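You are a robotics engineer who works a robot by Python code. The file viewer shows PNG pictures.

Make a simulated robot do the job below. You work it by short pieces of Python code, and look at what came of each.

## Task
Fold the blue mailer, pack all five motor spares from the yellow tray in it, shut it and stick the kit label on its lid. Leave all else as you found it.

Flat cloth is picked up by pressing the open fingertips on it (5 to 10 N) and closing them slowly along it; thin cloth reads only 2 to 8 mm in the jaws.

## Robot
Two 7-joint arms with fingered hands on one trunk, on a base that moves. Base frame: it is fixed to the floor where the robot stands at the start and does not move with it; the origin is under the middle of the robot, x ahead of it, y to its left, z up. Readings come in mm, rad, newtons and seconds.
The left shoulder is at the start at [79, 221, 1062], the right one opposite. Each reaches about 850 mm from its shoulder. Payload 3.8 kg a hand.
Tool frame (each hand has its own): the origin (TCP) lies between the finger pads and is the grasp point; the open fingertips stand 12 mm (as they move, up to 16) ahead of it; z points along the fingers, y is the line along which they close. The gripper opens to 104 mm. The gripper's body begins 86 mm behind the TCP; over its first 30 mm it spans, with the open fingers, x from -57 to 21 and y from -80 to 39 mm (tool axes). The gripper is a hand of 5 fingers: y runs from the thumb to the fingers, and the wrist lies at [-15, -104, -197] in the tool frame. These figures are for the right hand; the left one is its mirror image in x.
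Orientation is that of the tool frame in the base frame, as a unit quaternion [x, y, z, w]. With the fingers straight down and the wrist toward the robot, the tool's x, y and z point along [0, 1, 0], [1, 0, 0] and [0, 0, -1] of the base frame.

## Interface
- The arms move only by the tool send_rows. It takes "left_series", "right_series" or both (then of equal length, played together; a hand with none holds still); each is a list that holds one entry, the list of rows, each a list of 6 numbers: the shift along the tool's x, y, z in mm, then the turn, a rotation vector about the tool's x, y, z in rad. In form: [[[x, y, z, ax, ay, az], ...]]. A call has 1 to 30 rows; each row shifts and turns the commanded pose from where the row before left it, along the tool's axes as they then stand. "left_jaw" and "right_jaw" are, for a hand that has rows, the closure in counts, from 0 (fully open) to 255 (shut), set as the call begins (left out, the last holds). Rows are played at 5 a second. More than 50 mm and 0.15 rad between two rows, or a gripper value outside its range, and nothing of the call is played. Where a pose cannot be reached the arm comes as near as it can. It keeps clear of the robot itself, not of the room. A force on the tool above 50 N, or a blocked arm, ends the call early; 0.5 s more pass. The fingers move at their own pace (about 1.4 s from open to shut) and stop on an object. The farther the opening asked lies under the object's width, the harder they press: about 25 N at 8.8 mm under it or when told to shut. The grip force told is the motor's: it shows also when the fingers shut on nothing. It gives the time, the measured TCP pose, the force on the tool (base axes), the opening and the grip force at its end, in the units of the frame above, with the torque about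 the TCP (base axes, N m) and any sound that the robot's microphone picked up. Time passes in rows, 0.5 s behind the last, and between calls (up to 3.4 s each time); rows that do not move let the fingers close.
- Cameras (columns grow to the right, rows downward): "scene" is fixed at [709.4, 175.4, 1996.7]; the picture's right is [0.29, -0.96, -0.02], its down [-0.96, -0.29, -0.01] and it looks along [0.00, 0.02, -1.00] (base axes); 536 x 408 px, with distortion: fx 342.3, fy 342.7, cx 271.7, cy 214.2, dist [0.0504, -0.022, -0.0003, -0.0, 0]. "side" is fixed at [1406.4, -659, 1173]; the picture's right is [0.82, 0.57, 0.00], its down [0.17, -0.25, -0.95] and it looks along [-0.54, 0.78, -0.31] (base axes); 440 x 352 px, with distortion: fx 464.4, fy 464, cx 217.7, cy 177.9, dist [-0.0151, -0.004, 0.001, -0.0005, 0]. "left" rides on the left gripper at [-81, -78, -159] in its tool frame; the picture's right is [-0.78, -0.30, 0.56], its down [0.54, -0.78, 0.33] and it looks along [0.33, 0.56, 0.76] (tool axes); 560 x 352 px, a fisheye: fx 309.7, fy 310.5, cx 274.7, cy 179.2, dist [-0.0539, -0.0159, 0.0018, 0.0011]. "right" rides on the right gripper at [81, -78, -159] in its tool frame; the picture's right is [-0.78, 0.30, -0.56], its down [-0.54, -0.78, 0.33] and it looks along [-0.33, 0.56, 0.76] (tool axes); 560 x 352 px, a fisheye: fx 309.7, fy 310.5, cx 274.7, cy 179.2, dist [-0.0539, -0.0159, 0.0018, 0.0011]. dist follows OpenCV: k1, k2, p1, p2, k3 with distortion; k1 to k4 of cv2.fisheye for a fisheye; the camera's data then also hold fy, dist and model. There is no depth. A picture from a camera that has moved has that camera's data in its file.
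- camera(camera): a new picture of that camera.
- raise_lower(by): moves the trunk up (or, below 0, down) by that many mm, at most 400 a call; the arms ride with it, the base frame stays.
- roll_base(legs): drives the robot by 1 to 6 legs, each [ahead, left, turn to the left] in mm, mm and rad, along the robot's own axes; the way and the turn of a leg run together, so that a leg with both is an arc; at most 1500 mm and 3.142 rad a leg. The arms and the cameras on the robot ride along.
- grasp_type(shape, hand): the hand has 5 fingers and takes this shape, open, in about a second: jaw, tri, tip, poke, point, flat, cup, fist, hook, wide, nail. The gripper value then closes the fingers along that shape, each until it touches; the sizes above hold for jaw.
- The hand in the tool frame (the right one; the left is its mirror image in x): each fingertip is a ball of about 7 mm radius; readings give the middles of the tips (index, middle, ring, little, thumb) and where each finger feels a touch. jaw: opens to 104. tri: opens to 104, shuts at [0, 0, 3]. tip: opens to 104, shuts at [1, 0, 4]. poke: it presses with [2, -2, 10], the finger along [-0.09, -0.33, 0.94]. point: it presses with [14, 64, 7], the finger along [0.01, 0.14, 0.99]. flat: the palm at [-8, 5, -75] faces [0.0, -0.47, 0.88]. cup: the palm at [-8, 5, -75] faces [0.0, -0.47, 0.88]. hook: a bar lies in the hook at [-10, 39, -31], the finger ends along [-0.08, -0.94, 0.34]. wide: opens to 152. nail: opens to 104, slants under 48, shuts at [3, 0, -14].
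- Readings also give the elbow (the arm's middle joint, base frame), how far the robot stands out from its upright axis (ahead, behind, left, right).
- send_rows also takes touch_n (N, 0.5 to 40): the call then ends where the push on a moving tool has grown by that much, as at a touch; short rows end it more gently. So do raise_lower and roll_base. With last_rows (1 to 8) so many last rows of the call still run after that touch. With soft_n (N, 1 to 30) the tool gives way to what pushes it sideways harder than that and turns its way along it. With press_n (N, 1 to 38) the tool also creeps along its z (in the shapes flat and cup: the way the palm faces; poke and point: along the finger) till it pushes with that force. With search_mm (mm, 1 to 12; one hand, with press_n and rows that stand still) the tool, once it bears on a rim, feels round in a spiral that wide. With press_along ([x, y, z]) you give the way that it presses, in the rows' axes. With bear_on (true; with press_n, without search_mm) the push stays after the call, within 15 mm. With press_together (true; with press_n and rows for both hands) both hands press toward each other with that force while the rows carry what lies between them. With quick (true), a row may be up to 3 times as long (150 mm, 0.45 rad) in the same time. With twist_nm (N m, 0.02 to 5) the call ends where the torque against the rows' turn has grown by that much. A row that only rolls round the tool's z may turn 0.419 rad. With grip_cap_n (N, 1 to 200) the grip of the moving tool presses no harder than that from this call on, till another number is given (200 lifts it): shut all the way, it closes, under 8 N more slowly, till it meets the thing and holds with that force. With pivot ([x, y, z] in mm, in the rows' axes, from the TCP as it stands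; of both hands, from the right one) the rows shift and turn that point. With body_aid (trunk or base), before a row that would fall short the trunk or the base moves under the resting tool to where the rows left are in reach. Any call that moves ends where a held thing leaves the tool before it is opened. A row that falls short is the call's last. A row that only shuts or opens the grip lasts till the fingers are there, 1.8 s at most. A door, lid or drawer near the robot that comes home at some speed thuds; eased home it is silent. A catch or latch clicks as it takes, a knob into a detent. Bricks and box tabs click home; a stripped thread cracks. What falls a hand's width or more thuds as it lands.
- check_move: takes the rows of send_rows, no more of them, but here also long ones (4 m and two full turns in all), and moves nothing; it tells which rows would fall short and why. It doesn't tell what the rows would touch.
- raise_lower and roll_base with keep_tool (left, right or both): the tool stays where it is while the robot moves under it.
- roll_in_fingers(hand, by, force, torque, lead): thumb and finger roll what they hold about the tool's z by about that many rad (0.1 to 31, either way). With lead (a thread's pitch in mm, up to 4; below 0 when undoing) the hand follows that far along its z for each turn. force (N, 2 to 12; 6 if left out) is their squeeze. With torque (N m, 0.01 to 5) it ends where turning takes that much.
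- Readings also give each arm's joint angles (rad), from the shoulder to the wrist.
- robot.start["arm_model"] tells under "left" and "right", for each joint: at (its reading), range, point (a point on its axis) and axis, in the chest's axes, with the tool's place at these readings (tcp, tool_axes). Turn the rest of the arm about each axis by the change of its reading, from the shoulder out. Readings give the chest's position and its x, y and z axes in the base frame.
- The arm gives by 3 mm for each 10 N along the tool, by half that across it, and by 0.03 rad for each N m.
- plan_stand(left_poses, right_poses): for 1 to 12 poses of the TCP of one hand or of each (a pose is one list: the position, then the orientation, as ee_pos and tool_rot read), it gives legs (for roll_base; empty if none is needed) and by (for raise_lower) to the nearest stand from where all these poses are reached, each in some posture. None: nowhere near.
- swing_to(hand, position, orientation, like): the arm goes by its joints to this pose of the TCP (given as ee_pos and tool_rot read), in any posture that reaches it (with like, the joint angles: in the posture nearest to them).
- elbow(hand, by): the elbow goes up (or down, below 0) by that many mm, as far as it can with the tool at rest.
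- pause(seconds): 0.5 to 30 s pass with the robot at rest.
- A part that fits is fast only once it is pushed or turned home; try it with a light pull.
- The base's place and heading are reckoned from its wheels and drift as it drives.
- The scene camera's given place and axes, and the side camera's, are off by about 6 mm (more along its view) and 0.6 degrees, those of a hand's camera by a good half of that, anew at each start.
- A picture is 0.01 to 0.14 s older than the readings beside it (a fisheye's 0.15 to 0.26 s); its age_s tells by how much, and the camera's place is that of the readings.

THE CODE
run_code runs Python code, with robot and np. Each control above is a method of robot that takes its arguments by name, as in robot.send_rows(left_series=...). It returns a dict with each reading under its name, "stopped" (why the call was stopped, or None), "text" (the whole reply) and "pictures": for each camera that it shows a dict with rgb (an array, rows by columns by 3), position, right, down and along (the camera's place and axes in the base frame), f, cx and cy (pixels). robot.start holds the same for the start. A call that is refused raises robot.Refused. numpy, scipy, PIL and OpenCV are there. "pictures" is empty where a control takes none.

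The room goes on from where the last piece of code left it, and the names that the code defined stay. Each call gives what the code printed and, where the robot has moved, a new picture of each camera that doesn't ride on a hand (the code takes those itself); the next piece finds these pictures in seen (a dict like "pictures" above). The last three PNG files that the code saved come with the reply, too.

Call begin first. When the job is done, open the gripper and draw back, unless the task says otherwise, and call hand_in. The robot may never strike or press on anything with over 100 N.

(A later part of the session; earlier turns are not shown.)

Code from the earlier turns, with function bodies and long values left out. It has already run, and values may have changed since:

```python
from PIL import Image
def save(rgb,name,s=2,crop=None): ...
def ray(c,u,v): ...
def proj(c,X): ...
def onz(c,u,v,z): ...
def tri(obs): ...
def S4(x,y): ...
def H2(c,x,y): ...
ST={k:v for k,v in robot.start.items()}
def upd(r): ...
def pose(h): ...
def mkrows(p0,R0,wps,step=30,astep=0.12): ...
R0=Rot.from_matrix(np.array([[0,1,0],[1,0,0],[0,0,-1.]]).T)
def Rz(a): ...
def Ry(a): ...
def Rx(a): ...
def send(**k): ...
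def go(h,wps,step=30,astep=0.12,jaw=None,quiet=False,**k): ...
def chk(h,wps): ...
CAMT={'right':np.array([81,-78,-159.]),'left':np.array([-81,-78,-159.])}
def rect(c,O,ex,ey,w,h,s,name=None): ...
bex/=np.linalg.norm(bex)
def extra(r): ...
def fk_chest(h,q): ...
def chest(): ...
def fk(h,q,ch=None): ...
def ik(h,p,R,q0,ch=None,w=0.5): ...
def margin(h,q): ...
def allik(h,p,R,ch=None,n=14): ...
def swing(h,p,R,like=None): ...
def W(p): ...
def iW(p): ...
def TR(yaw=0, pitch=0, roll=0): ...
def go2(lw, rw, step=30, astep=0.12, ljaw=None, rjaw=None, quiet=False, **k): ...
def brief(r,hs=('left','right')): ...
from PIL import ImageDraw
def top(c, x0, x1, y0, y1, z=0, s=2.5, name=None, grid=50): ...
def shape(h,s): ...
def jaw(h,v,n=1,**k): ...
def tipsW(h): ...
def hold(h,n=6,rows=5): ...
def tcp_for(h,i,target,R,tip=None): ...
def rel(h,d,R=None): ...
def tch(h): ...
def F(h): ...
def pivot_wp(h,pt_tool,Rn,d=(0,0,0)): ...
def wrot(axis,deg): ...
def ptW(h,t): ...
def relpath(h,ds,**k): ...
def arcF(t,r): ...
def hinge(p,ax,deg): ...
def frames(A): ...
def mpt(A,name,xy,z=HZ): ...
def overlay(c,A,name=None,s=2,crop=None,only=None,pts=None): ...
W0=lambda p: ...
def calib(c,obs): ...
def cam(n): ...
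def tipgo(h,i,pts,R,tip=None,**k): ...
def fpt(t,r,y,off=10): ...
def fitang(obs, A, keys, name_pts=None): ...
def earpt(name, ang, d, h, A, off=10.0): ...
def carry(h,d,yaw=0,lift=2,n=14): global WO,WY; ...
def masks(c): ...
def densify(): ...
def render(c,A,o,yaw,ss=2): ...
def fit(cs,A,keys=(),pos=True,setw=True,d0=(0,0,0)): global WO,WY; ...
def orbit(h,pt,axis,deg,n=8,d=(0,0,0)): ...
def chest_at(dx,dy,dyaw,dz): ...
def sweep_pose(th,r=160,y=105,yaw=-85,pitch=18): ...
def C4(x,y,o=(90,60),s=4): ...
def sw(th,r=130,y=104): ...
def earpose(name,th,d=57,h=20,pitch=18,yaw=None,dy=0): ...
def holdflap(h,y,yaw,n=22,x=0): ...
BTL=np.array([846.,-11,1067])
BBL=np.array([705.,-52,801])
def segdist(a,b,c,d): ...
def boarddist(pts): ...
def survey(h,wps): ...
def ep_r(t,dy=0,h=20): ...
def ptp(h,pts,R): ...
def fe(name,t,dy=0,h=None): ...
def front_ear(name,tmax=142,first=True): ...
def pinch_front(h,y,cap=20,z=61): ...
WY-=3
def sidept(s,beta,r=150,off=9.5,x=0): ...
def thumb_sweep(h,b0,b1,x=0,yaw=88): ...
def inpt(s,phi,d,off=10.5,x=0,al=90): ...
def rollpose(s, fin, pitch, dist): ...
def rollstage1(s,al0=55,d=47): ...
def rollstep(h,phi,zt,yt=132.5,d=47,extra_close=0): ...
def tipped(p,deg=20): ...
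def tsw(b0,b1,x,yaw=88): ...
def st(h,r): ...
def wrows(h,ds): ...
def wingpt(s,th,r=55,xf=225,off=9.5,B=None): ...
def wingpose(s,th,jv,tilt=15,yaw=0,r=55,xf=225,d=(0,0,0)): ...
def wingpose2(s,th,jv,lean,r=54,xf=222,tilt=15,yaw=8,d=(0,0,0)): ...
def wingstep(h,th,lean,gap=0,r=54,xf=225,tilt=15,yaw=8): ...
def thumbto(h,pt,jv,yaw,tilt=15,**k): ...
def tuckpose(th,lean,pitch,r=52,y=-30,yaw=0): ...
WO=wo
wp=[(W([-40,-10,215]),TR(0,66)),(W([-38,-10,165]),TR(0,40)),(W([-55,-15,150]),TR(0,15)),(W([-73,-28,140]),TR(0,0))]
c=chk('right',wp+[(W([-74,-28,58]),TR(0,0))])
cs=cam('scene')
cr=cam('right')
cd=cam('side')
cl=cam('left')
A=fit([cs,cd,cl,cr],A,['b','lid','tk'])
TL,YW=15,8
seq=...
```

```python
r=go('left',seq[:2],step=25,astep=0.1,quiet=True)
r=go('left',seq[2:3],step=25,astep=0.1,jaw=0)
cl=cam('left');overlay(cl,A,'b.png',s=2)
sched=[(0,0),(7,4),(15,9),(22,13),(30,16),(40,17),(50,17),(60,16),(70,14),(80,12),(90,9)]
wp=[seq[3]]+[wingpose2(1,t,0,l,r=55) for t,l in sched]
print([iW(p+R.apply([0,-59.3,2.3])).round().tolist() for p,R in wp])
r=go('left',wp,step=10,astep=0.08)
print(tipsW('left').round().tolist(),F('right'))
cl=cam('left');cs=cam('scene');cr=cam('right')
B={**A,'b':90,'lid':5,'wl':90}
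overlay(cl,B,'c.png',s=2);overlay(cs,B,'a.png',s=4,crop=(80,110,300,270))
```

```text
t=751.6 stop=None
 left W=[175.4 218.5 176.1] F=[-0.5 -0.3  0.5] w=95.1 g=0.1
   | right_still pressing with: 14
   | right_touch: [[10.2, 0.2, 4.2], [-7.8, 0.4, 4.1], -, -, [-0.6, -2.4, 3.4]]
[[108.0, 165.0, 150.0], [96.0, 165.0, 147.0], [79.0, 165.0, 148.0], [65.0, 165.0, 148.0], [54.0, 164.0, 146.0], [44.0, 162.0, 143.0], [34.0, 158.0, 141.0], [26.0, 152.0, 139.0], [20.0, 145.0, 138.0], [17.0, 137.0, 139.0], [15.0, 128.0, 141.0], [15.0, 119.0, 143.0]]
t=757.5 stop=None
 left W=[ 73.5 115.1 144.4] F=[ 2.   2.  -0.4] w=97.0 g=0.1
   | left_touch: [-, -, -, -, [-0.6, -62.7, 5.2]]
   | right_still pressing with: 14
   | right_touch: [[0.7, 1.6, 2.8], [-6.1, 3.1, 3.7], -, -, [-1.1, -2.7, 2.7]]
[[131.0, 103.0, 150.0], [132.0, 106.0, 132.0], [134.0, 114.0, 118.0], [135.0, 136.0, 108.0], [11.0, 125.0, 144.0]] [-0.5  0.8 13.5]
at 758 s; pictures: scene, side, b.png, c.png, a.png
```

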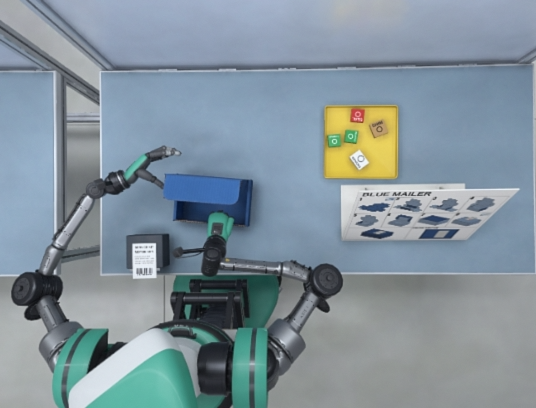

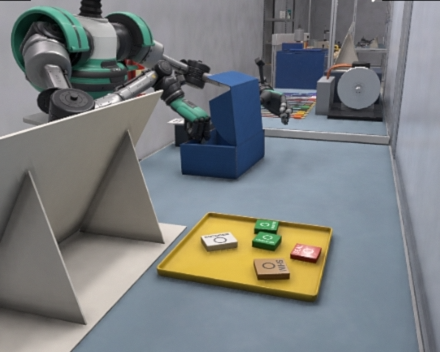

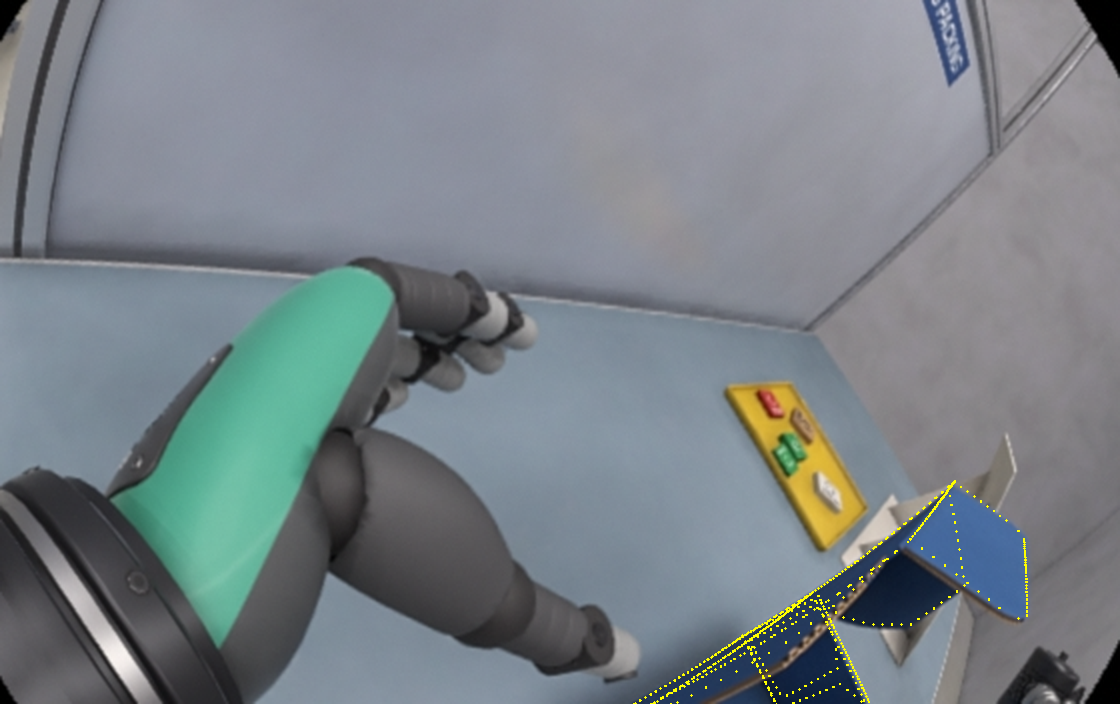

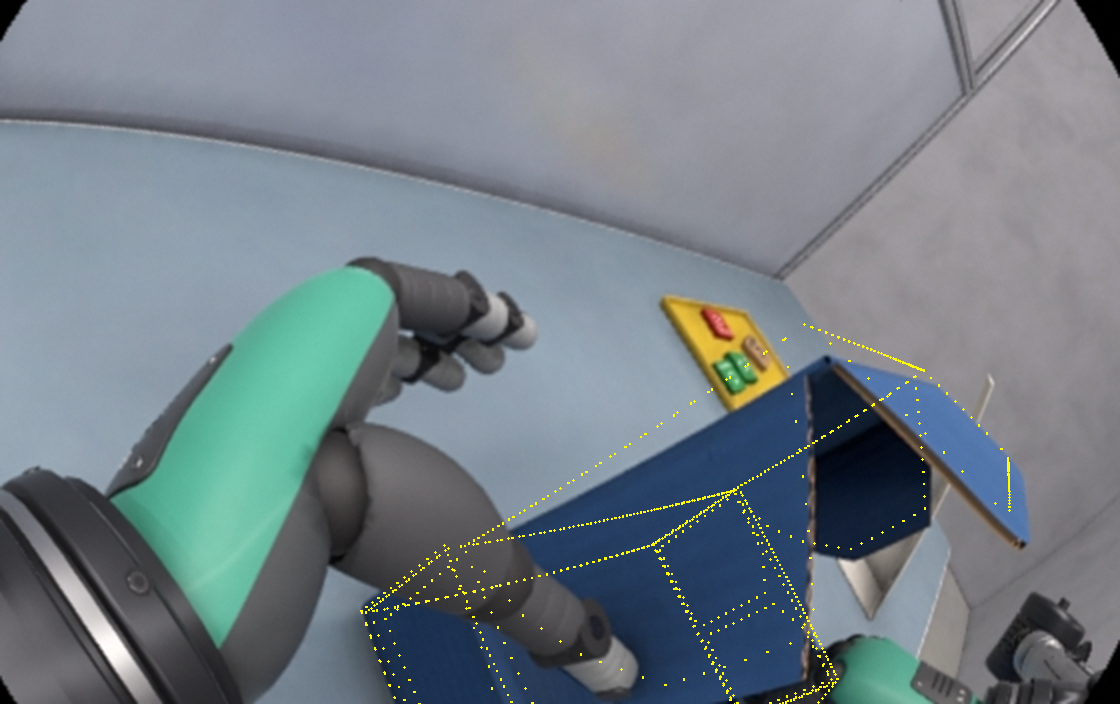

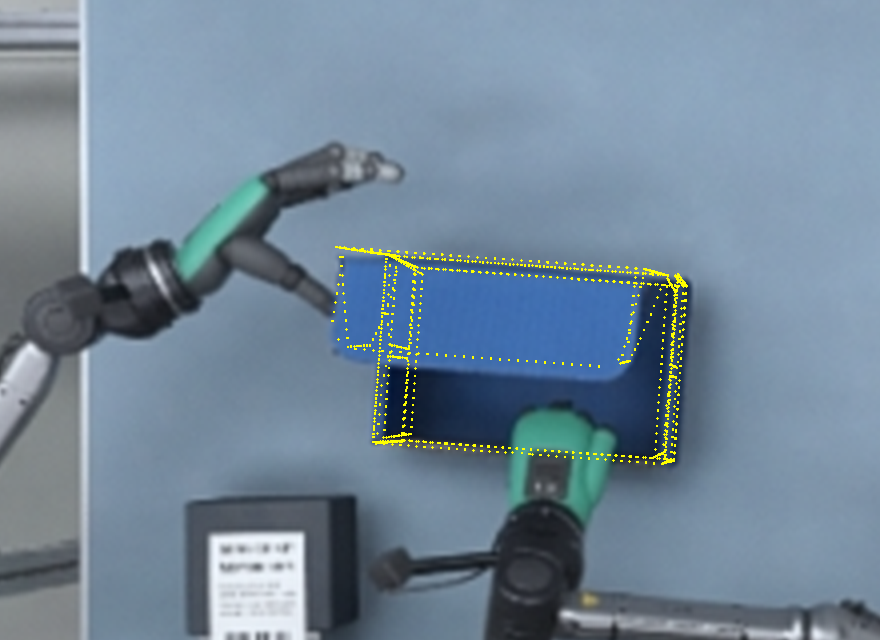

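```python
jaw('left',0,1,grip_cap_n=9)
for th,lean,gap in[(97,11,34),(104,9,22),(111,7,14),(118,4,10),(125,1,8)]:
    r=wingstep('left',th,lean,gap)
cl=cam('left');cs=cam('scene');cr=cam('right');cd=cam('side')
B=fit([cs,cd,cl,cr],{**A,'b':88,'lid':1,'wl':120},['b','lid','wl'])
overlay(cl,B,'c.png',s=2);overlay(cr,B,'b.png',s=2)
T=frames(B);print(np.linalg.inv(T['wl'])@np.r_[tipsW('left')[4],1],np.linalg.inv(T['lid'])@np.r_[tipsW('left')[0],1])
```

```text
97 49 [[110.0, 97.0, 149.0], [111.0, 101.0, 133.0], [13.0, 111.0, 144.0]] [-1.3  1.1  0.4] 86.4 8.6 ['left_touch: [-, -, -, -, [-0.3, -48.4, 10.5]]'] None
104 78 [[100.0, 90.0, 152.0], [101.0, 94.0, 136.0], [15.0, 104.0, 146.0]] [ 0.5  0.7 -0.9] 71.2 0.0 ['left_touch: [-, -, -, -, [-0.9, -42.5, 9.5]]'] None
111 100 [[96.0, 86.0, 152.0], [97.0, 91.0, 135.0], [19.0, 100.0, 145.0]] [ 0.2  2.1 -0.2] 61.7 0.0 ['left_touch: [-, -, -, -, [-0.8, -36.8, 8.9]]'] None
118 113 [[93.0, 80.0, 159.0], [93.0, 83.0, 143.0], [21.0, 93.0, 152.0]] [ 0.9  1.5 -0.3] 57.2 0.1 ['left_touch: [-, -, -, -, [0.4, -32.9, 8.4]]'] None
125 125 [[100.0, 72.0, 159.0], [99.0, 77.0, 143.0], [31.0, 85.0, 156.0]] [-1.2  1.4  0.4] 53.4 0.1 ['left_touch: [-, -, -, -, [-1.3, -32.4, 7.9]]'] None
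fit [ 0.   1.6 -0. ] {'b': np.float64(85.5), 'lid': np.float64(0.4), 'wl': np.float64(125.3)} 6536
[225.65 170.76  -8.84   1.  ] [233.97  70.28 -10.05   1.  ]
at 766 s; pictures: scene, side, c.png, b.png
```

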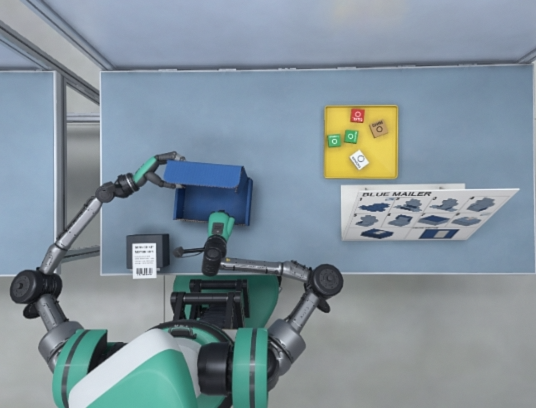

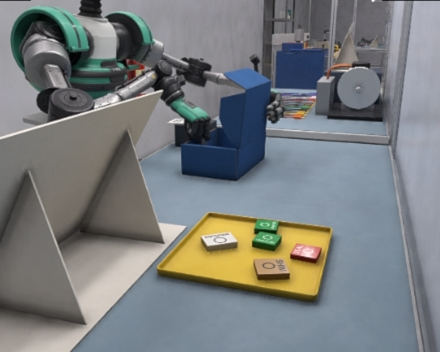

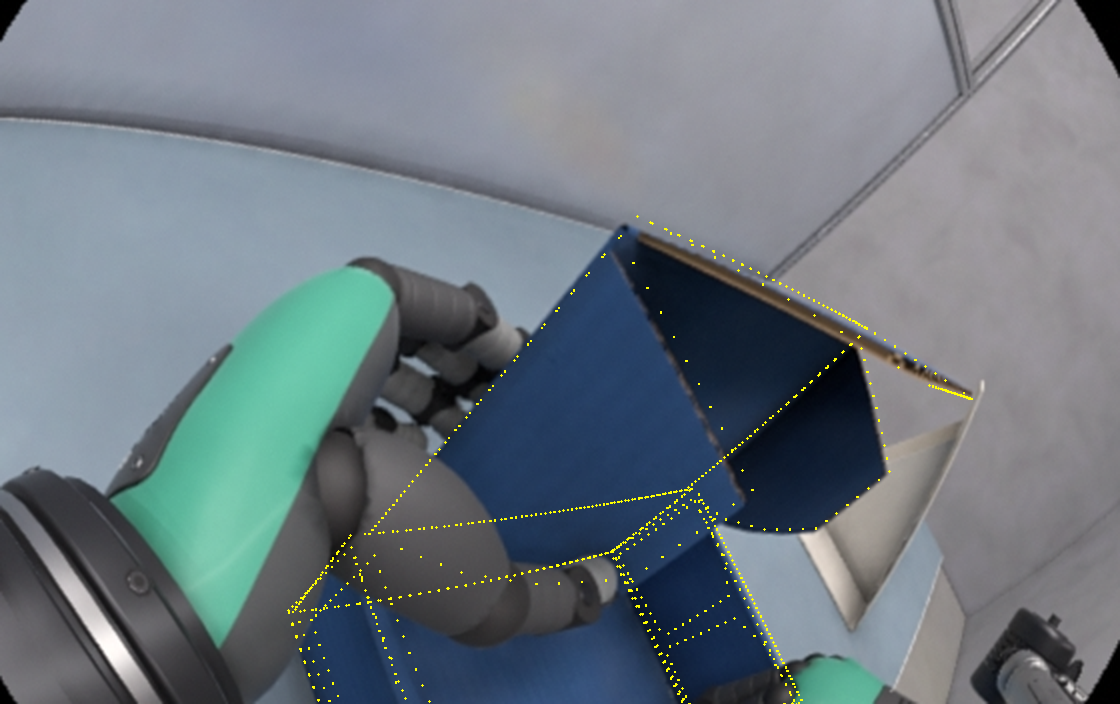

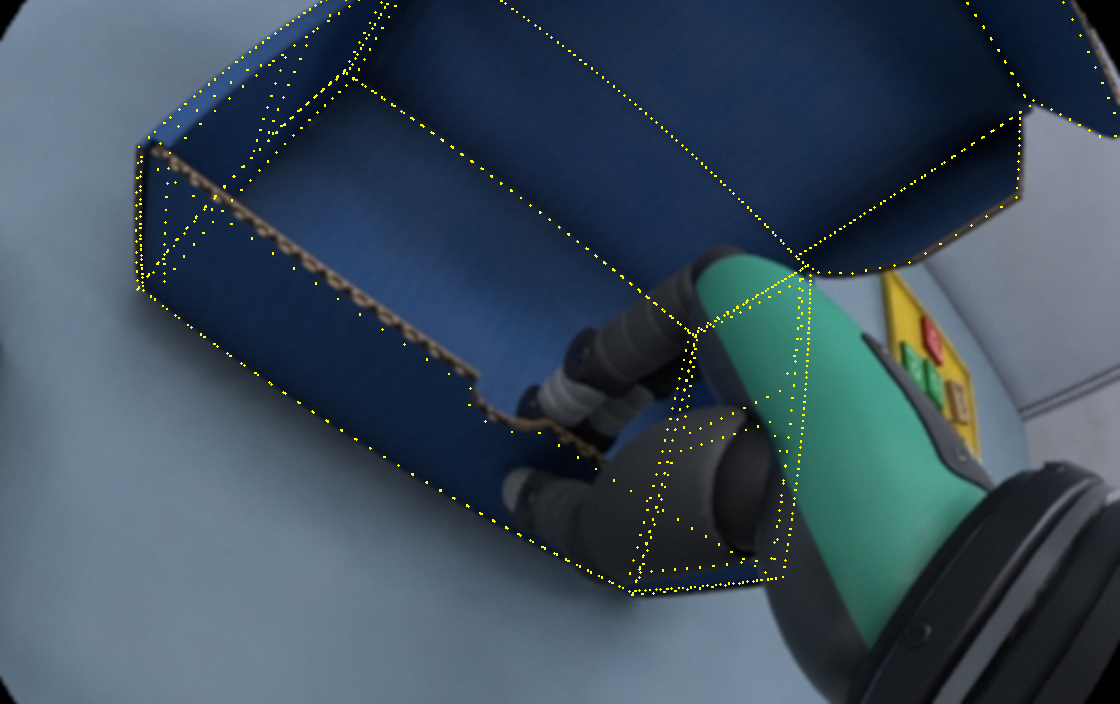

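```python
for th,lean,gap,yw in[(131,0,6,3),(137,-1,3,-2),(143,-2,1,-7)]:
    r=wingstep('left',th,lean,gap,r=52,yaw=yw)
cl=cam('left');cs=cam('scene');cr=cam('right');cd=cam('side')
B=fit([cs,cd,cl,cr],{**A,'b':86,'lid':-1,'wl':138},['b','lid','wl'])
overlay(cl,B,'c.png',s=2)
T=frames(B);print(np.linalg.inv(T['wl'])@np.r_[tipsW('left')[4],1],np.linalg.inv(T['lid'])@np.r_[tipsW('left')[0],1])
```

```text
131 141 [[102.0, 75.0, 159.0], [101.0, 79.0, 142.0], [46.0, 81.0, 152.0]] [-0.9 -0.   0.2] 41.1 2.6 ['left_touch: [[-7.1, 23.5, 4.1], -, -, -, [-0.8, -24.2, 8.3]]'] None
137 157 [[102.0, 76.0, 160.0], [100.0, 81.0, 145.0], [46.0, 77.0, 154.0]] [ 0.3  1.8 -1.2] 38.2 0.0 ['left_touch: [-, -, -, -, [0.0, -23.7, 8.3]]'] None
143 170 [[101.0, 76.0, 159.0], [102.0, 81.0, 143.0], [55.0, 74.0, 154.0]] [-0.5  1.9  0.5] 31.3 2.4 ['left_touch: [[-7.2, 17.0, 3.8], -, [27.1, 14.9, -1.0], [41.7, 16.1, -12.4], [0.5, -19.0, 7.3]]'] None
fit [ 0.2 -0.4 -0.2] {'b': np.float64(84.7), 'lid': np.float64(-1.2), 'wl': np.float64(140.9)} 6127
[223.97 160.05  -3.74   1.  ] [234.26  76.93  -5.74   1.  ]
at 769 s; pictures: scene, side, c.png
```

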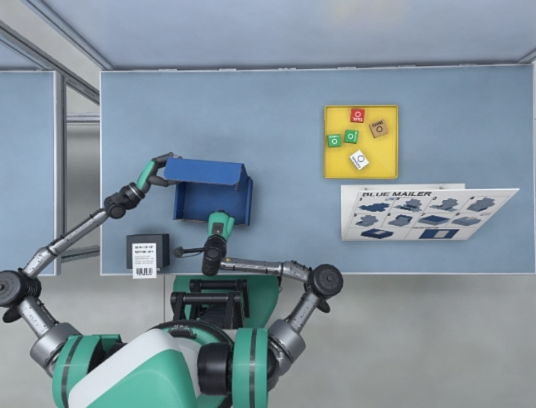

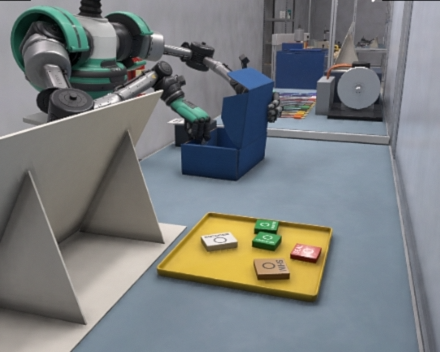

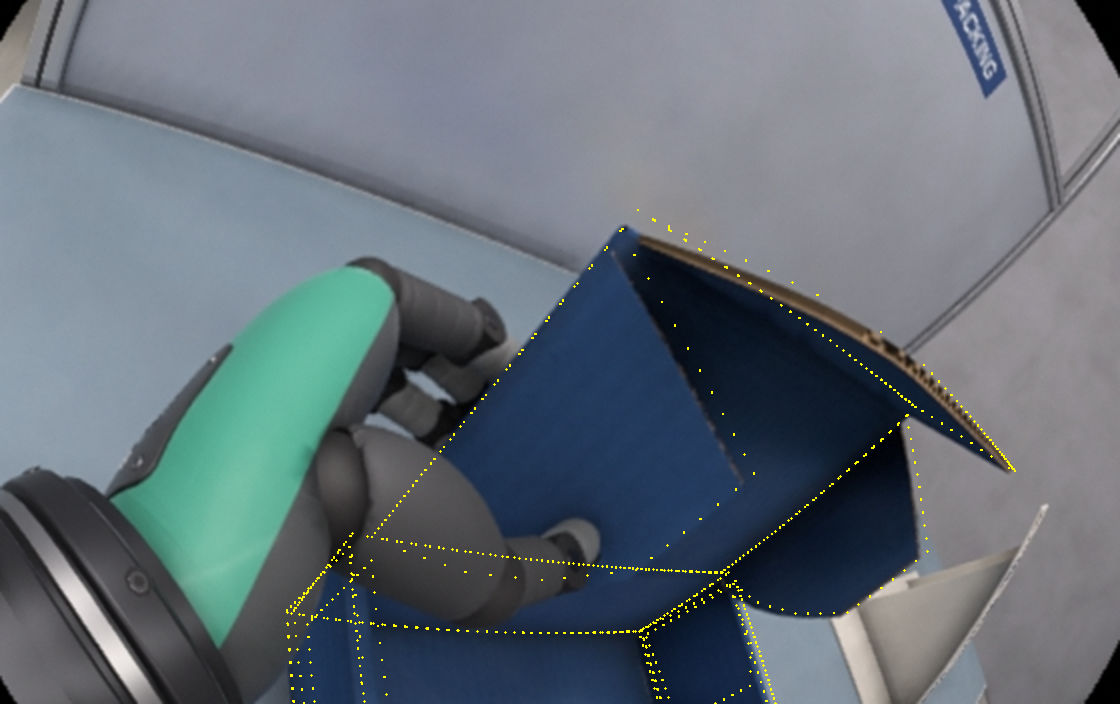

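```python
upd(robot.pause(seconds=1))
for pt,jv,yw in[((43,80,152),130,-5),((33,92,150),90,-2),((28,108,148),50,0),((28,135,148),20,2),((28,195,152),20,4)]:
    r=thumbto('left',pt,jv,yw)
cs=cam('scene');cr=cam('right');cd=cam('side');cl=cam('left')
A=fit([cs,cd,cl,cr],{**A,'b':86,'lid':0,'wl':102},['b','lid','wl','wr','tk'])
overlay(cl,A,'c.png',s=2);overlay(cr,A,'b.png',s=2)
```

```text
[[100.0, 82.0, 157.0], [51.0, 81.0, 151.0]] [-0.8  1.   0.6] 0.1 None
[[115.0, 90.0, 156.0], [26.0, 91.0, 151.0]] [-0.3 -0.1 -0.7] 0.1 None
[[126.0, 104.0, 153.0], [28.0, 106.0, 148.0]] [-0.2 -0.4  1.3] 0.1 None
[[134.0, 129.0, 153.0], [25.0, 135.0, 147.0]] [ 0.5 -0.4 -0.6] 0.2 None
[[135.0, 181.0, 156.0], [27.0, 192.0, 151.0]] [ 0.4  0.3 -0.4] 0.0 None
fit [-0.6  0.8 -0.3] {'b': np.float64(85.2), 'lid': np.float64(-1.0), 'wl': np.float64(107.1), 'wr': np.float64(107.5), 'tk': np.float64(69.5)} 5711
at 777 s; pictures: scene, side, c.png, b.png
```

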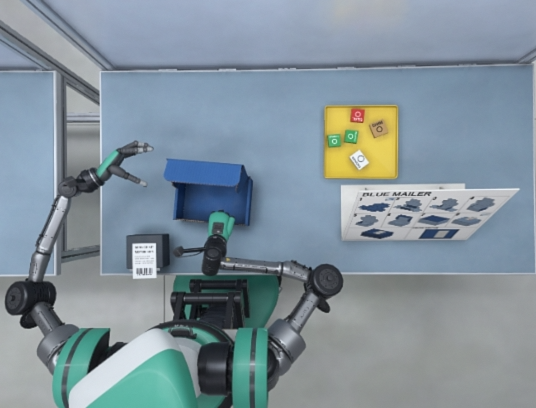

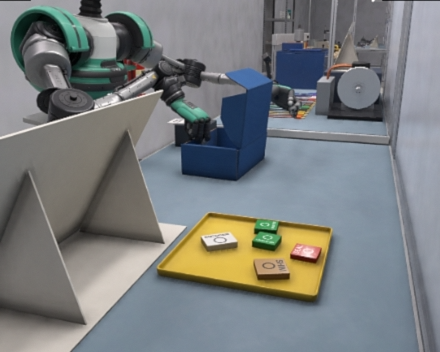

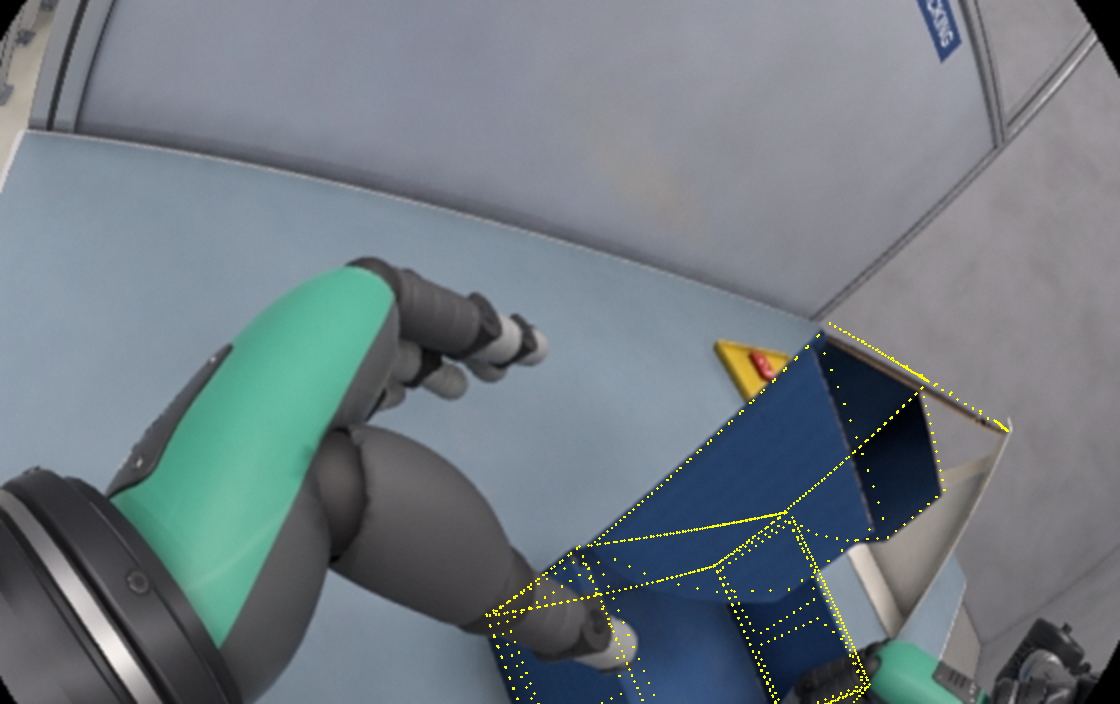

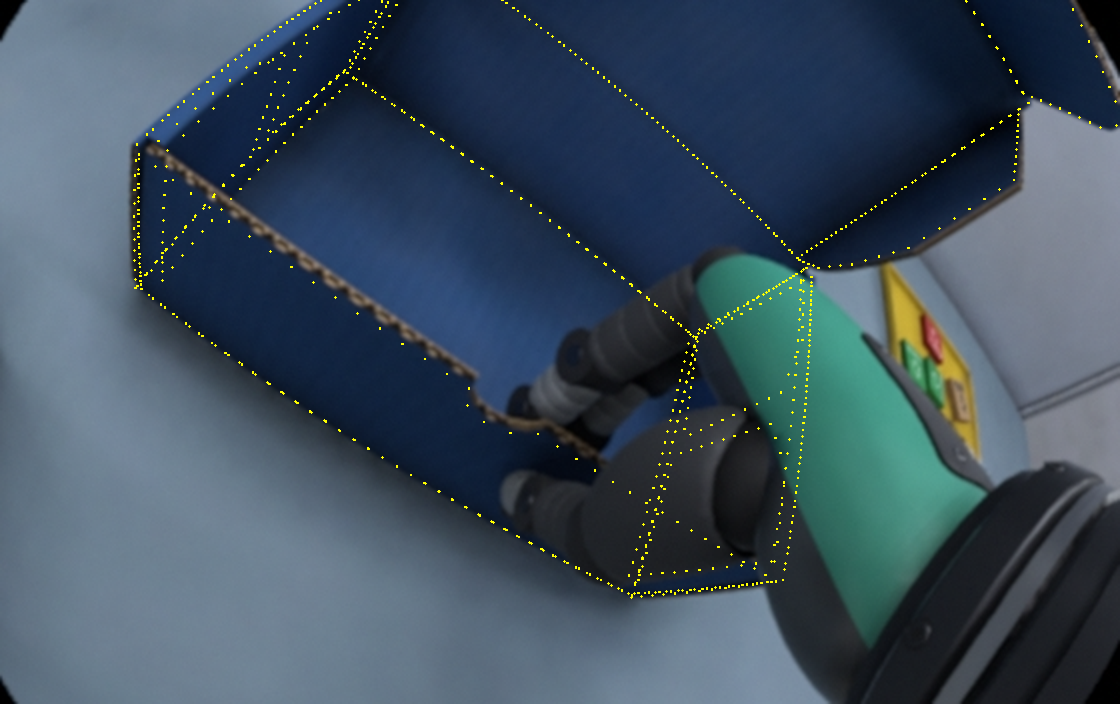

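```python
print(BTL,BBL,bex,CAMT)
TY=17.2
def Tb(p): return Rz(TY).apply(np.array(p,float))
def iT(p): return Rz(-TY).apply(np.array(p,float))
def topT(c,x0,x1,y0,y1,z,s,name=None,grid=50):
    im=rect(c,Tb([x1,y1,z]),Rz(TY).apply([0,-1,0]),Rz(TY).apply([-1,0,0]),y1-y0,x1-x0,s)
    I=Image.fromarray(im);d=ImageDraw.Draw(I)
    if grid:
        for x in range(int(np.ceil(x0/grid)*grid),int(x1)+1,grid):
            for y in range(int(np.ceil(y0/grid)*grid),int(y1)+1,grid):
                u,v=(y1-y)*s,(x1-x)*s;d.line([u-3,v,u+3,v],fill=(255,0,255));d.line([u,v-3,u,v+3],fill=(255,0,255))
            d.text((2,(x1-x)*s-5),str(x),fill=(255,60,60))
        for y in range(int(np.ceil(y0/grid)*grid),int(y1)+1,grid): d.text(((y1-y)*s-8,2),str(y),fill=(255,60,60))
    if name:I.save(name)
    return I
topT(cs,840,1140,-470,-170,817,3,'a.png');topT(cd,840,1140,-470,-170,817,3,'b.png')
for h in('left','right'): print([iT(j).round().tolist() for j in fk(h,ST[h+'_joint angles'])[2]])
print(iT(WO),ST['chest position'],iT([229,311.8,0]))
```

```text
[ 846.  -11. 1067.] [705. -52. 801.] [ 0.29 -0.96  0.  ] {'right': array([  81.,  -78., -159.]), 'left': array([ -81.,  -78., -159.])}
[[365.0, 383.0, 1131.0], [365.0, 452.0, 1131.0], [403.0, 522.0, 1094.0], [516.0, 672.0, 1008.0], [623.0, 656.0, 994.0], [829.0, 570.0, 990.0], [855.0, 523.0, 979.0]]
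[[362.0, 79.0, 1131.0], [362.0, 10.0, 1131.0], [411.0, -50.0, 1089.0], [546.0, -169.0, 989.0], [587.0, -68.0, 1000.0], [618.0, 147.0, 1051.0], [651.0, 144.0, 1008.0]]
[801.29 179.08 801.  ] [241.3, 317.1, 1136.8] [310.96 230.14   0.  ]
at 777 s; pictures: a.png, b.png
```

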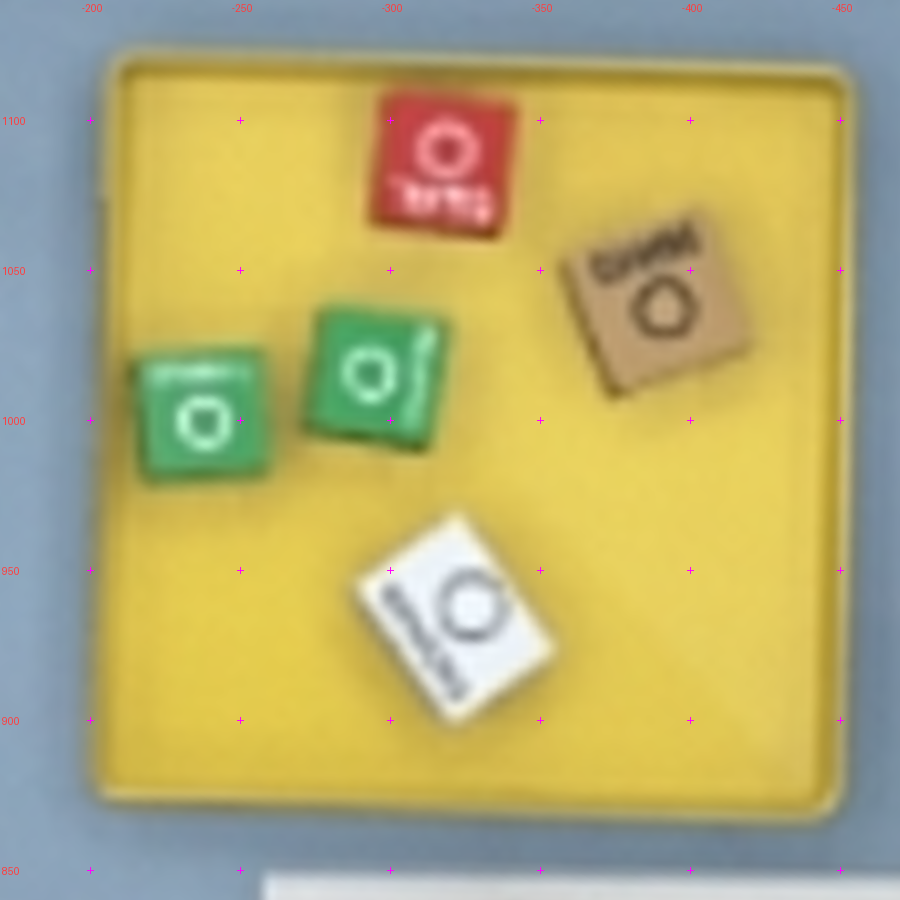

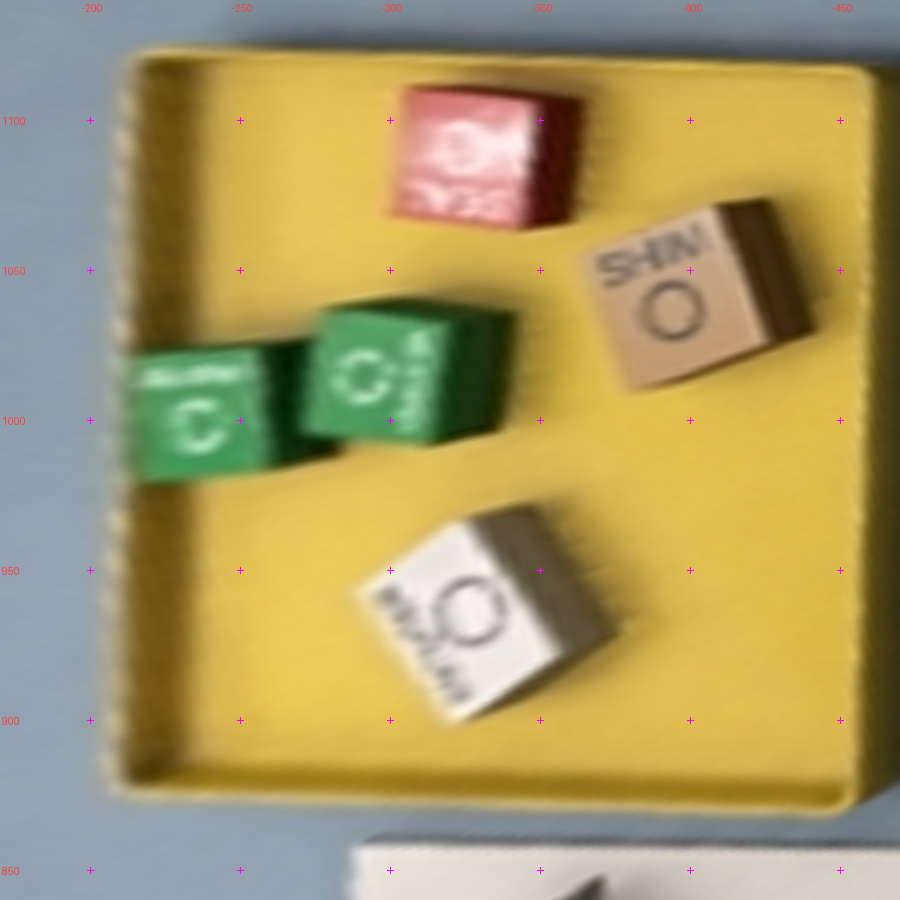

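```python
print({k:v for k,v in robot.start.items() if 'chest' in k or 'stands' in k or 'trunk' in k or 'ee_pos' in k or 'tool_rot' in k or 'joint' in k})
r=relpath('right',[[0,0,3]],step=3,quiet=True)
r=jaw('right',165,4)
wp=[(W([-76,-30,135]),TR(0,0)),(W([-70,-130,170]),TR(10,0)),(W([-70,-260,200]),TR(30,0))]
c=chk('right',wp);print(c['text'][:200])
r=go('right',wp[:1],step=20)
wl=[(W([10,250,190]),TR(-40,0,-40)),(W([-60,220,210]),TR(-90,0,0))]
r=go('left',wl,step=25,astep=0.1,jaw=130)
cl=cam('left');cs=cam('scene');overlay(cl,A,'c.png',s=2);save(cs['rgb'],'a.png',5,(130,240,330,400))
```

```text
{'left_ee_pos': [344.4, 430.0, 1009.9], 'left_tool_rot': [0.707, 0.708, 0.0, 0.0], 'left_joint angles': [1.733, 2.183, -1.005, 2.292, 1.834, -1.269, 0.183], 'right_ee_pos': [422.8, 81.4, 988.7], 'right_tool_rot': [0.707, 0.707, -0.001, 0.0], 'right_joint angles': [2.208, 0.234, -1.503, 1.963, -1.796, 1.672, -1.431], 'trunk travel left (down, up)': [-150.0, 306.0], 'stands out': [499.0, 316.0, 541.0, 317.0], 'chest position': [41.4, 0.4, 1071.9], 'chest axes': [[0.97, 0.0, -0.2429], [0.0, 1.0, -0.0001], [0.2429, 0.0001, 0.97]]}
every row is in reach
right fingertips at the last pose, as now bent (base frame): [[709.0, 163.0, 993.0], [721.0, 151.0, 993.0], [708.0, 117.0, 1053.0], [714.0, 107.0, 1059.0], [677.0, 122.0, 994.0]]
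every row is in reach
right fingertips at the last pose, as now bent (base frame): [[709.0, 163.0, 993.0], [721.0, 151.0, 993.0], [708.0, 117.0, 1053.0], [714.0, 107.0, 1059.0], [677.0, 122.0, 994.0]]
t=781.6 stop=None
 right W=[-78.8 -28.8 131.9] F=[-0.7  0.2  0.3] w=37.8 g=0.1
t=786.7 stop=None
 left W=[-62.2 220.3 210.3] F=[ 0.1 -0.3 -0.3] w=50.9 g=0.0
at 787 s; pictures: scene, side, c.png, a.png
```

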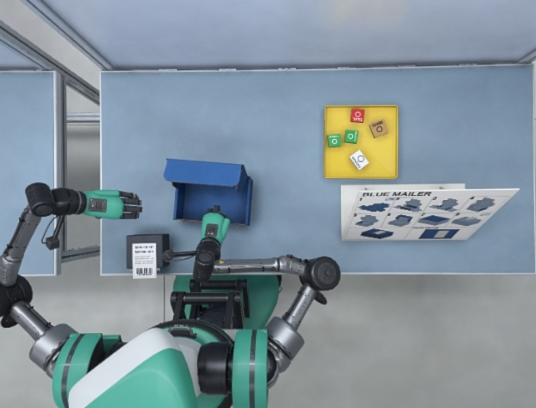

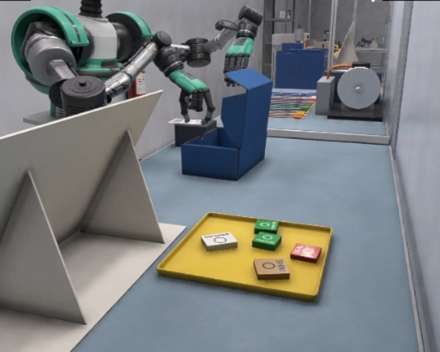

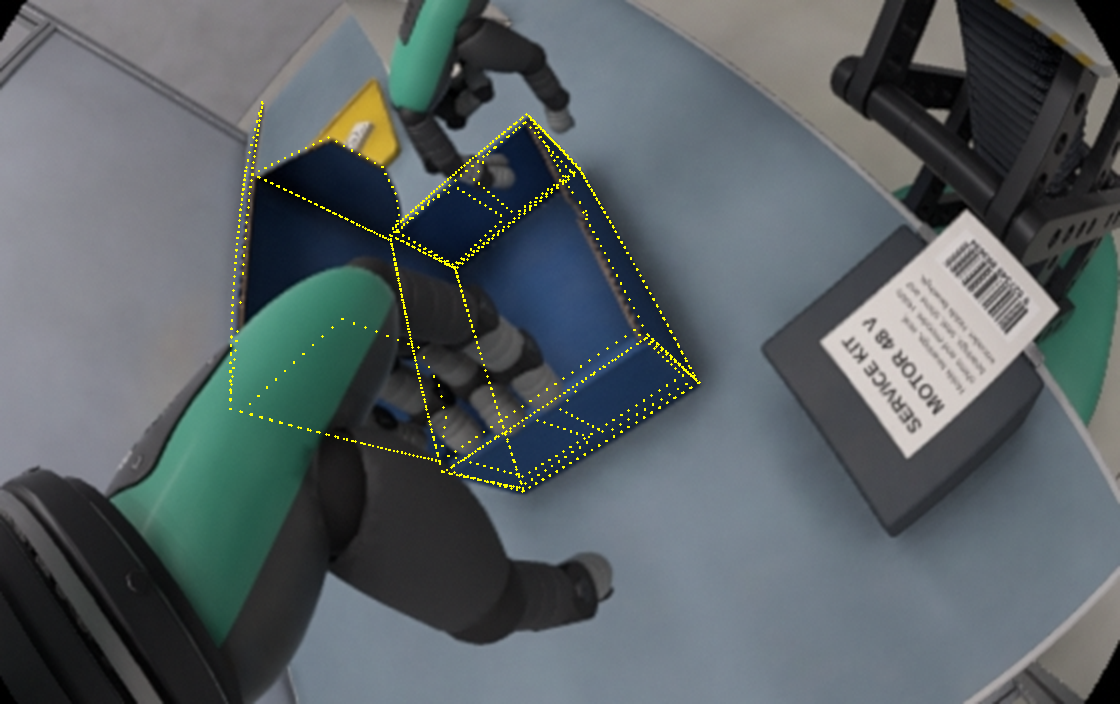

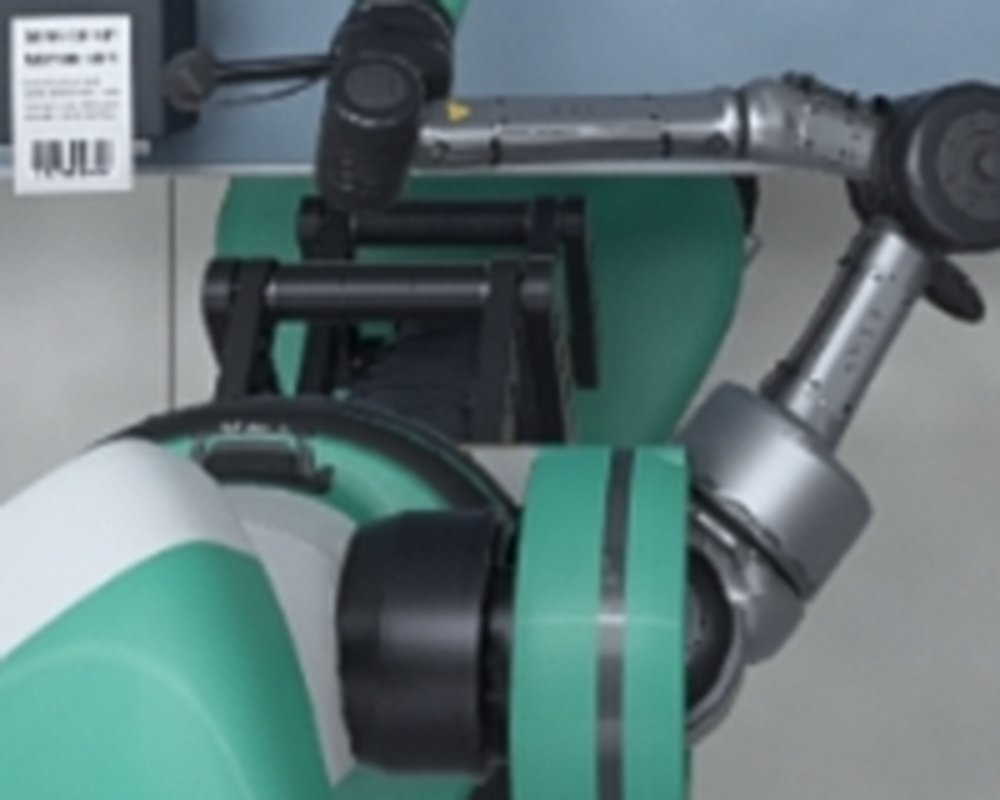

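```python
X,e=tri([(cl,845/2,73/2),(cs,130+548/5-.4,240+285/5-.4)]);print('bar right end',iT(X).round(),e)
print('bar left end',iT(onz(cs,130+205/5-.4,240+285/5-.4,X[2])).round())
print('table edge',iT(onz(cs,130+700/5,240+172/5-.4,801)).round(), iT(onz(cs,450,274,801)).round())
cd=cam('side');save(cd['rgb'],'b.png',6,(0,0,170,140))
for z in(900,950,1000,1050,1100): print(z,'chest front',iT(onz(cs,130+270/5,240+397/5,z)).round(),'plate',iT(onz(cs,130+520/5,240+445/5,z)).round())
print(iT(onz(cd,24,119,950)).round())
```

```text
bar right end [444. 109. 722.] [2.1, 2.1]
bar left end [450. 365. 722.]
table edge [542. -10. 801.] [ 537. -626.  801.]
900 chest front [417. 265. 900.] plate [384. 105. 900.]
950 chest front [431. 251. 950.] plate [400.  98. 950.]
1000 chest front [ 446.  237. 1000.] plate [ 416.   92. 1000.]
1050 chest front [ 460.  223. 1050.] plate [ 432.   85. 1050.]
1100 chest front [ 474.  209. 1100.] plate [ 448.   78. 1100.]
[326. -55. 950.]
at 787 s; pictures: b.png
```

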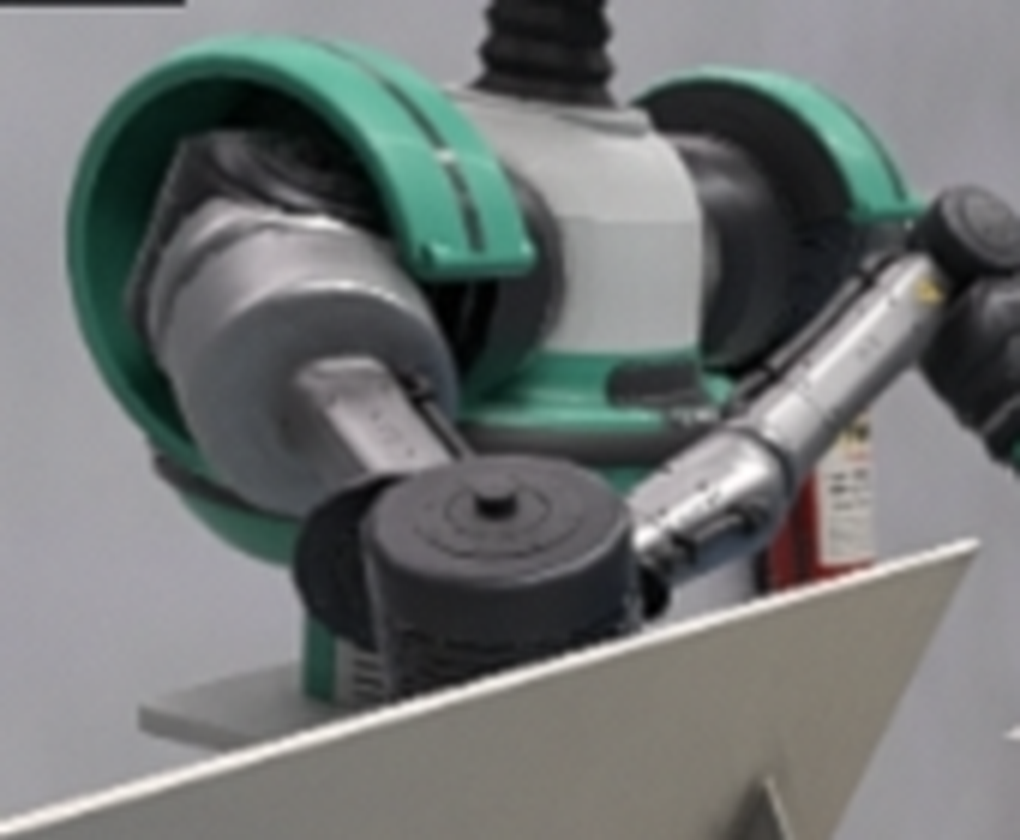

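```python
PARTS={'white':((934,-322),-55,42),'brown':((1039,-388),-71,50),'gA':((1001,-237),3,42),'gB':((1015,-295),-97,42),'red':((1086,-318),-95,44)}
def RT(yaw,roll=0,pitch=0): return Rz(TY+yaw)*Ry(-pitch)*Rx(roll)*R0
print('wrist offset for roll +20:',iT(RT(0,20).apply([15,-104,-197])).round())
def chest_at(xb,yb,hd,cz):
    off=np.interp(cz,[1072,1137],[41.4,13]);pit=np.interp(cz,[1072,1137],[14.06,9.0])
    Rb=Rz(TY+hd);return Tb([xb,yb,0])+Rb.apply([off,0,cz]),(Rb*Ry(pit)).as_matrix()
def evalp(h,p,R,ch,q0):
    q,e=ik(h,p,R,q0,ch);J=fk(h,q,ch)[2];t=np.linspace(0,1,15)[:,None]
    return q,e,boarddist(J[3]+(J[5]-J[3])*t),boarddist((p+R.apply(CAMT[h]))[None]),J
q0=np.array([1.4,0.8,-1.4,1.3,1.8,-1.1,-0.5])
ROLL={'white':-8,'brown':12,'gA':0,'gB':12,'red':25}
for hd in(-10,-20,-28):
  for yb in(-120,-180,-240):
    ch=chest_at(320,yb,hd,1090);out=[]
    for k,((x,y),yw,w) in PARTS.items():
        a=[evalp('left',Tb([x,y,z]),RT(yw,ROLL[k]),ch,q0) for z in(812,860)]
        out.append(f"{k} e{max(v[1] for v in a):.0f} q4 {min(v[0][3] for v in a):.2f} b{min(v[2] for v in a):.0f} c{min(v[3] for v in a):.0f}")
    a=[evalp('left',W([0,0,z]),TR(0,0,rl),ch,q0) for z in(12,130) for rl in(-8,25)]
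    print(hd,yb,' | '.join(out),'box',[round(v[1]) for v in a],a[0][0].round(1))
```

```text
wrist offset for roll +20: [-104.  -53.  190.]
-10 -120 white e0 q4 1.03 b114 c51 | brown e44 q4 0.19 b69 c123 | gA e0 q4 1.05 b95 c132 | gB e13 q4 0.19 b150 c140 | red e40 q4 0.19 b144 c179 box [0, 0, 0, 0] [ 1.4  1.9 -1.5  2.3  1.2 -0.6  0.7]
-10 -180 white e0 q4 1.24 b114 c51 | brown e17 q4 0.19 b57 c123 | gA e0 q4 1.27 b95 c132 | gB e0 q4 0.51 b163 c140 | red e19 q4 0.19 b129 c179 box [0, 0, 0, 0] [ 1.5  2.  -1.6  2.1  1.4 -0.6  0.4]
-10 -240 white e0 q4 1.38 b113 c51 | brown e0 q4 0.52 b74 c123 | gA e0 q4 1.42 b94 c132 | gB e0 q4 0.77 b165 c140 | red e3 q4 0.19 b117 c179 box [0, 0, 0, 0] [ 1.4  2.  -1.5  2.   1.7 -0.6  0. ]
-20 -120 white e0 q4 1.31 b115 c51 | brown e10 q4 0.19 b70 c123 | gA e0 q4 1.32 b97 c132 | gB e0 q4 0.75 b184 c140 | red e6 q4 0.19 b144 c179 box [0, 14, 0, 23] [ 1.6  2.2 -1.7  2.3  1.2 -0.6  0.6]
-20 -180 white e0 q4 1.47 b115 c51 | brown e0 q4 0.71 b99 c123 | gA e0 q4 1.50 b97 c132 | gB e0 q4 0.97 b184 c140 | red e0 q4 0.65 b170 c179 box [0, 0, 0, 5] [ 1.5  2.3 -1.6  2.2  1.5 -0.5  0.2]
-20 -240 white e0 q4 1.59 b115 c51 | brown e0 q4 0.98 b104 c123 | gA e0 q4 1.62 b96 c132 | gB e0 q4 1.11 b180 c140 | red e0 q4 0.86 b169 c179 box [0, 0, 0, 0] [ 1.5  2.3 -1.7  2.   1.9 -0.5 -0.1]
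-28 -120 white e0 q4 1.49 b115 c51 | brown e0 q4 0.70 b110 c123 | gA e0 q4 1.50 b97 c132 | gB e0 q4 1.04 b194 c140 | red e0 q4 0.75 b186 c179 box [0, 28, 0, 36] [ 1.6  2.5 -1.8  2.3  1.3 -0.6  0.4]
-28 -180 white e0 q4 1.63 b115 c51 | brown e0 q4 1.02 b117 c123 | gA e0 q4 1.65 b97 c132 | gB e0 q4 1.20 b192 c140 | red e0 q4 0.97 b186 c179 box [0, 4, 1, 13] [ 1.4  2.5 -1.7  2.2  1.8 -0.4  0. ]
-28 -240 white e0 q4 1.73 b115 c51 | brown e0 q4 1.21 b116 c123 | gA e0 q4 1.76 b97 c132 | gB e0 q4 1.29 b186 c140 | red e0 q4 1.10 b180 c179 box [0, 0, 0, 6] [ 1.5  2.5 -1.8  2.   2.  -0.6 -0.3]
at 787 s; pictures: none, as the robot has not moved
```

```python
def Bp(p):
    x,y,hd=ST['robot x, y, heading'];return np.array([x,y,0])+Rz(np.degrees(hd)).apply(np.array(p,float))
def BR(yaw=0,roll=0,pitch=0):
    return Rz(np.degrees(ST['robot x, y, heading'][2])+yaw)*Ry(-pitch)*Rx(roll)*R0
wr=[(W([-70,-130,170]),TR(10,0)),(Bp([400,-330,1000]),BR(20)),(Bp([300,-450,1000]),BR(10))]
wl=[(Bp([400,300,1050]),BR(-70)),(Bp([320,400,1090]),BR(-50))]
print(chk('right',wr)['text'][:200]);print(chk('left',wl)['text'][:200]);survey('right',wr);survey('left',wl)
```

```text
every row is in reach
right fingertips at the last pose, as now bent (base frame): [[664.0, -14.0, 996.0], [672.0, -29.0, 996.0], [650.0, -58.0, 1056.0], [653.0, -69.0, 1063.0], [622.0, -45.0, 997.0]]
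every row is in reach
right fingertips at the last pose, as now bent (base frame): [[664.0, -14.0, 996.0], [672.0, -29.0, 996.0], [650.0, -58.0, 1056.0], [653.0, -69.0, 1063.0], [622.0, -45.0, 997.0]]
every row is in reach
left fingertips at the last pose, as now bent (base frame): [[446.0, 764.0, 1086.0], [454.0, 779.0, 1086.0], [464.0, 793.0, 1090.0], [474.0, 803.0, 1102.0], [394.0, 805.0, 1087.0]]
every row is in reach
left fingertips at the last pose, as now bent (base frame): [[446.0, 764.0, 1086.0], [454.0, 779.0, 1086.0], [464.0, 793.0, 1090.0], [474.0, 803.0, 1102.0], [394.0, 805.0, 1087.0
6.2 [ 1.41  1.23 -1.09  2.46  1.07 -1.48  1.1 ] el [-276. -464.  304.] wr [-163. -162.  369.] cam [-161.  -64.  329.] board 287 300
0.0 [ 1.58  1.83 -1.21  2.31  1.65 -1.06  0.17] el [-442. -502.  348.] wr [-155. -348.  396.] cam [-171. -249.  358.] board 255 469
0.0 [ 1.73  2.32 -1.34  2.31  1.84 -1.1  -0.19] el [-577. -458.  337.] wr [-253. -459.  396.] cam [-252. -360.  358.] board 324 579
0.0 [ 1.38  1.54 -0.86  1.98  2.14 -1.41 -0.73] el [-449.  524.  338.] wr [-150.  439.  446.] cam [-226.  374.  408.] board 915 1075
0.0 [ 1.52  2.01 -0.94  2.05  2.29 -1.43 -0.71] el [-578.  496.  368.] wr [-271.  515.  486.] cam [-320.  429.  448.] board 1027 1114
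at 787 s; pictures: scene, side
```

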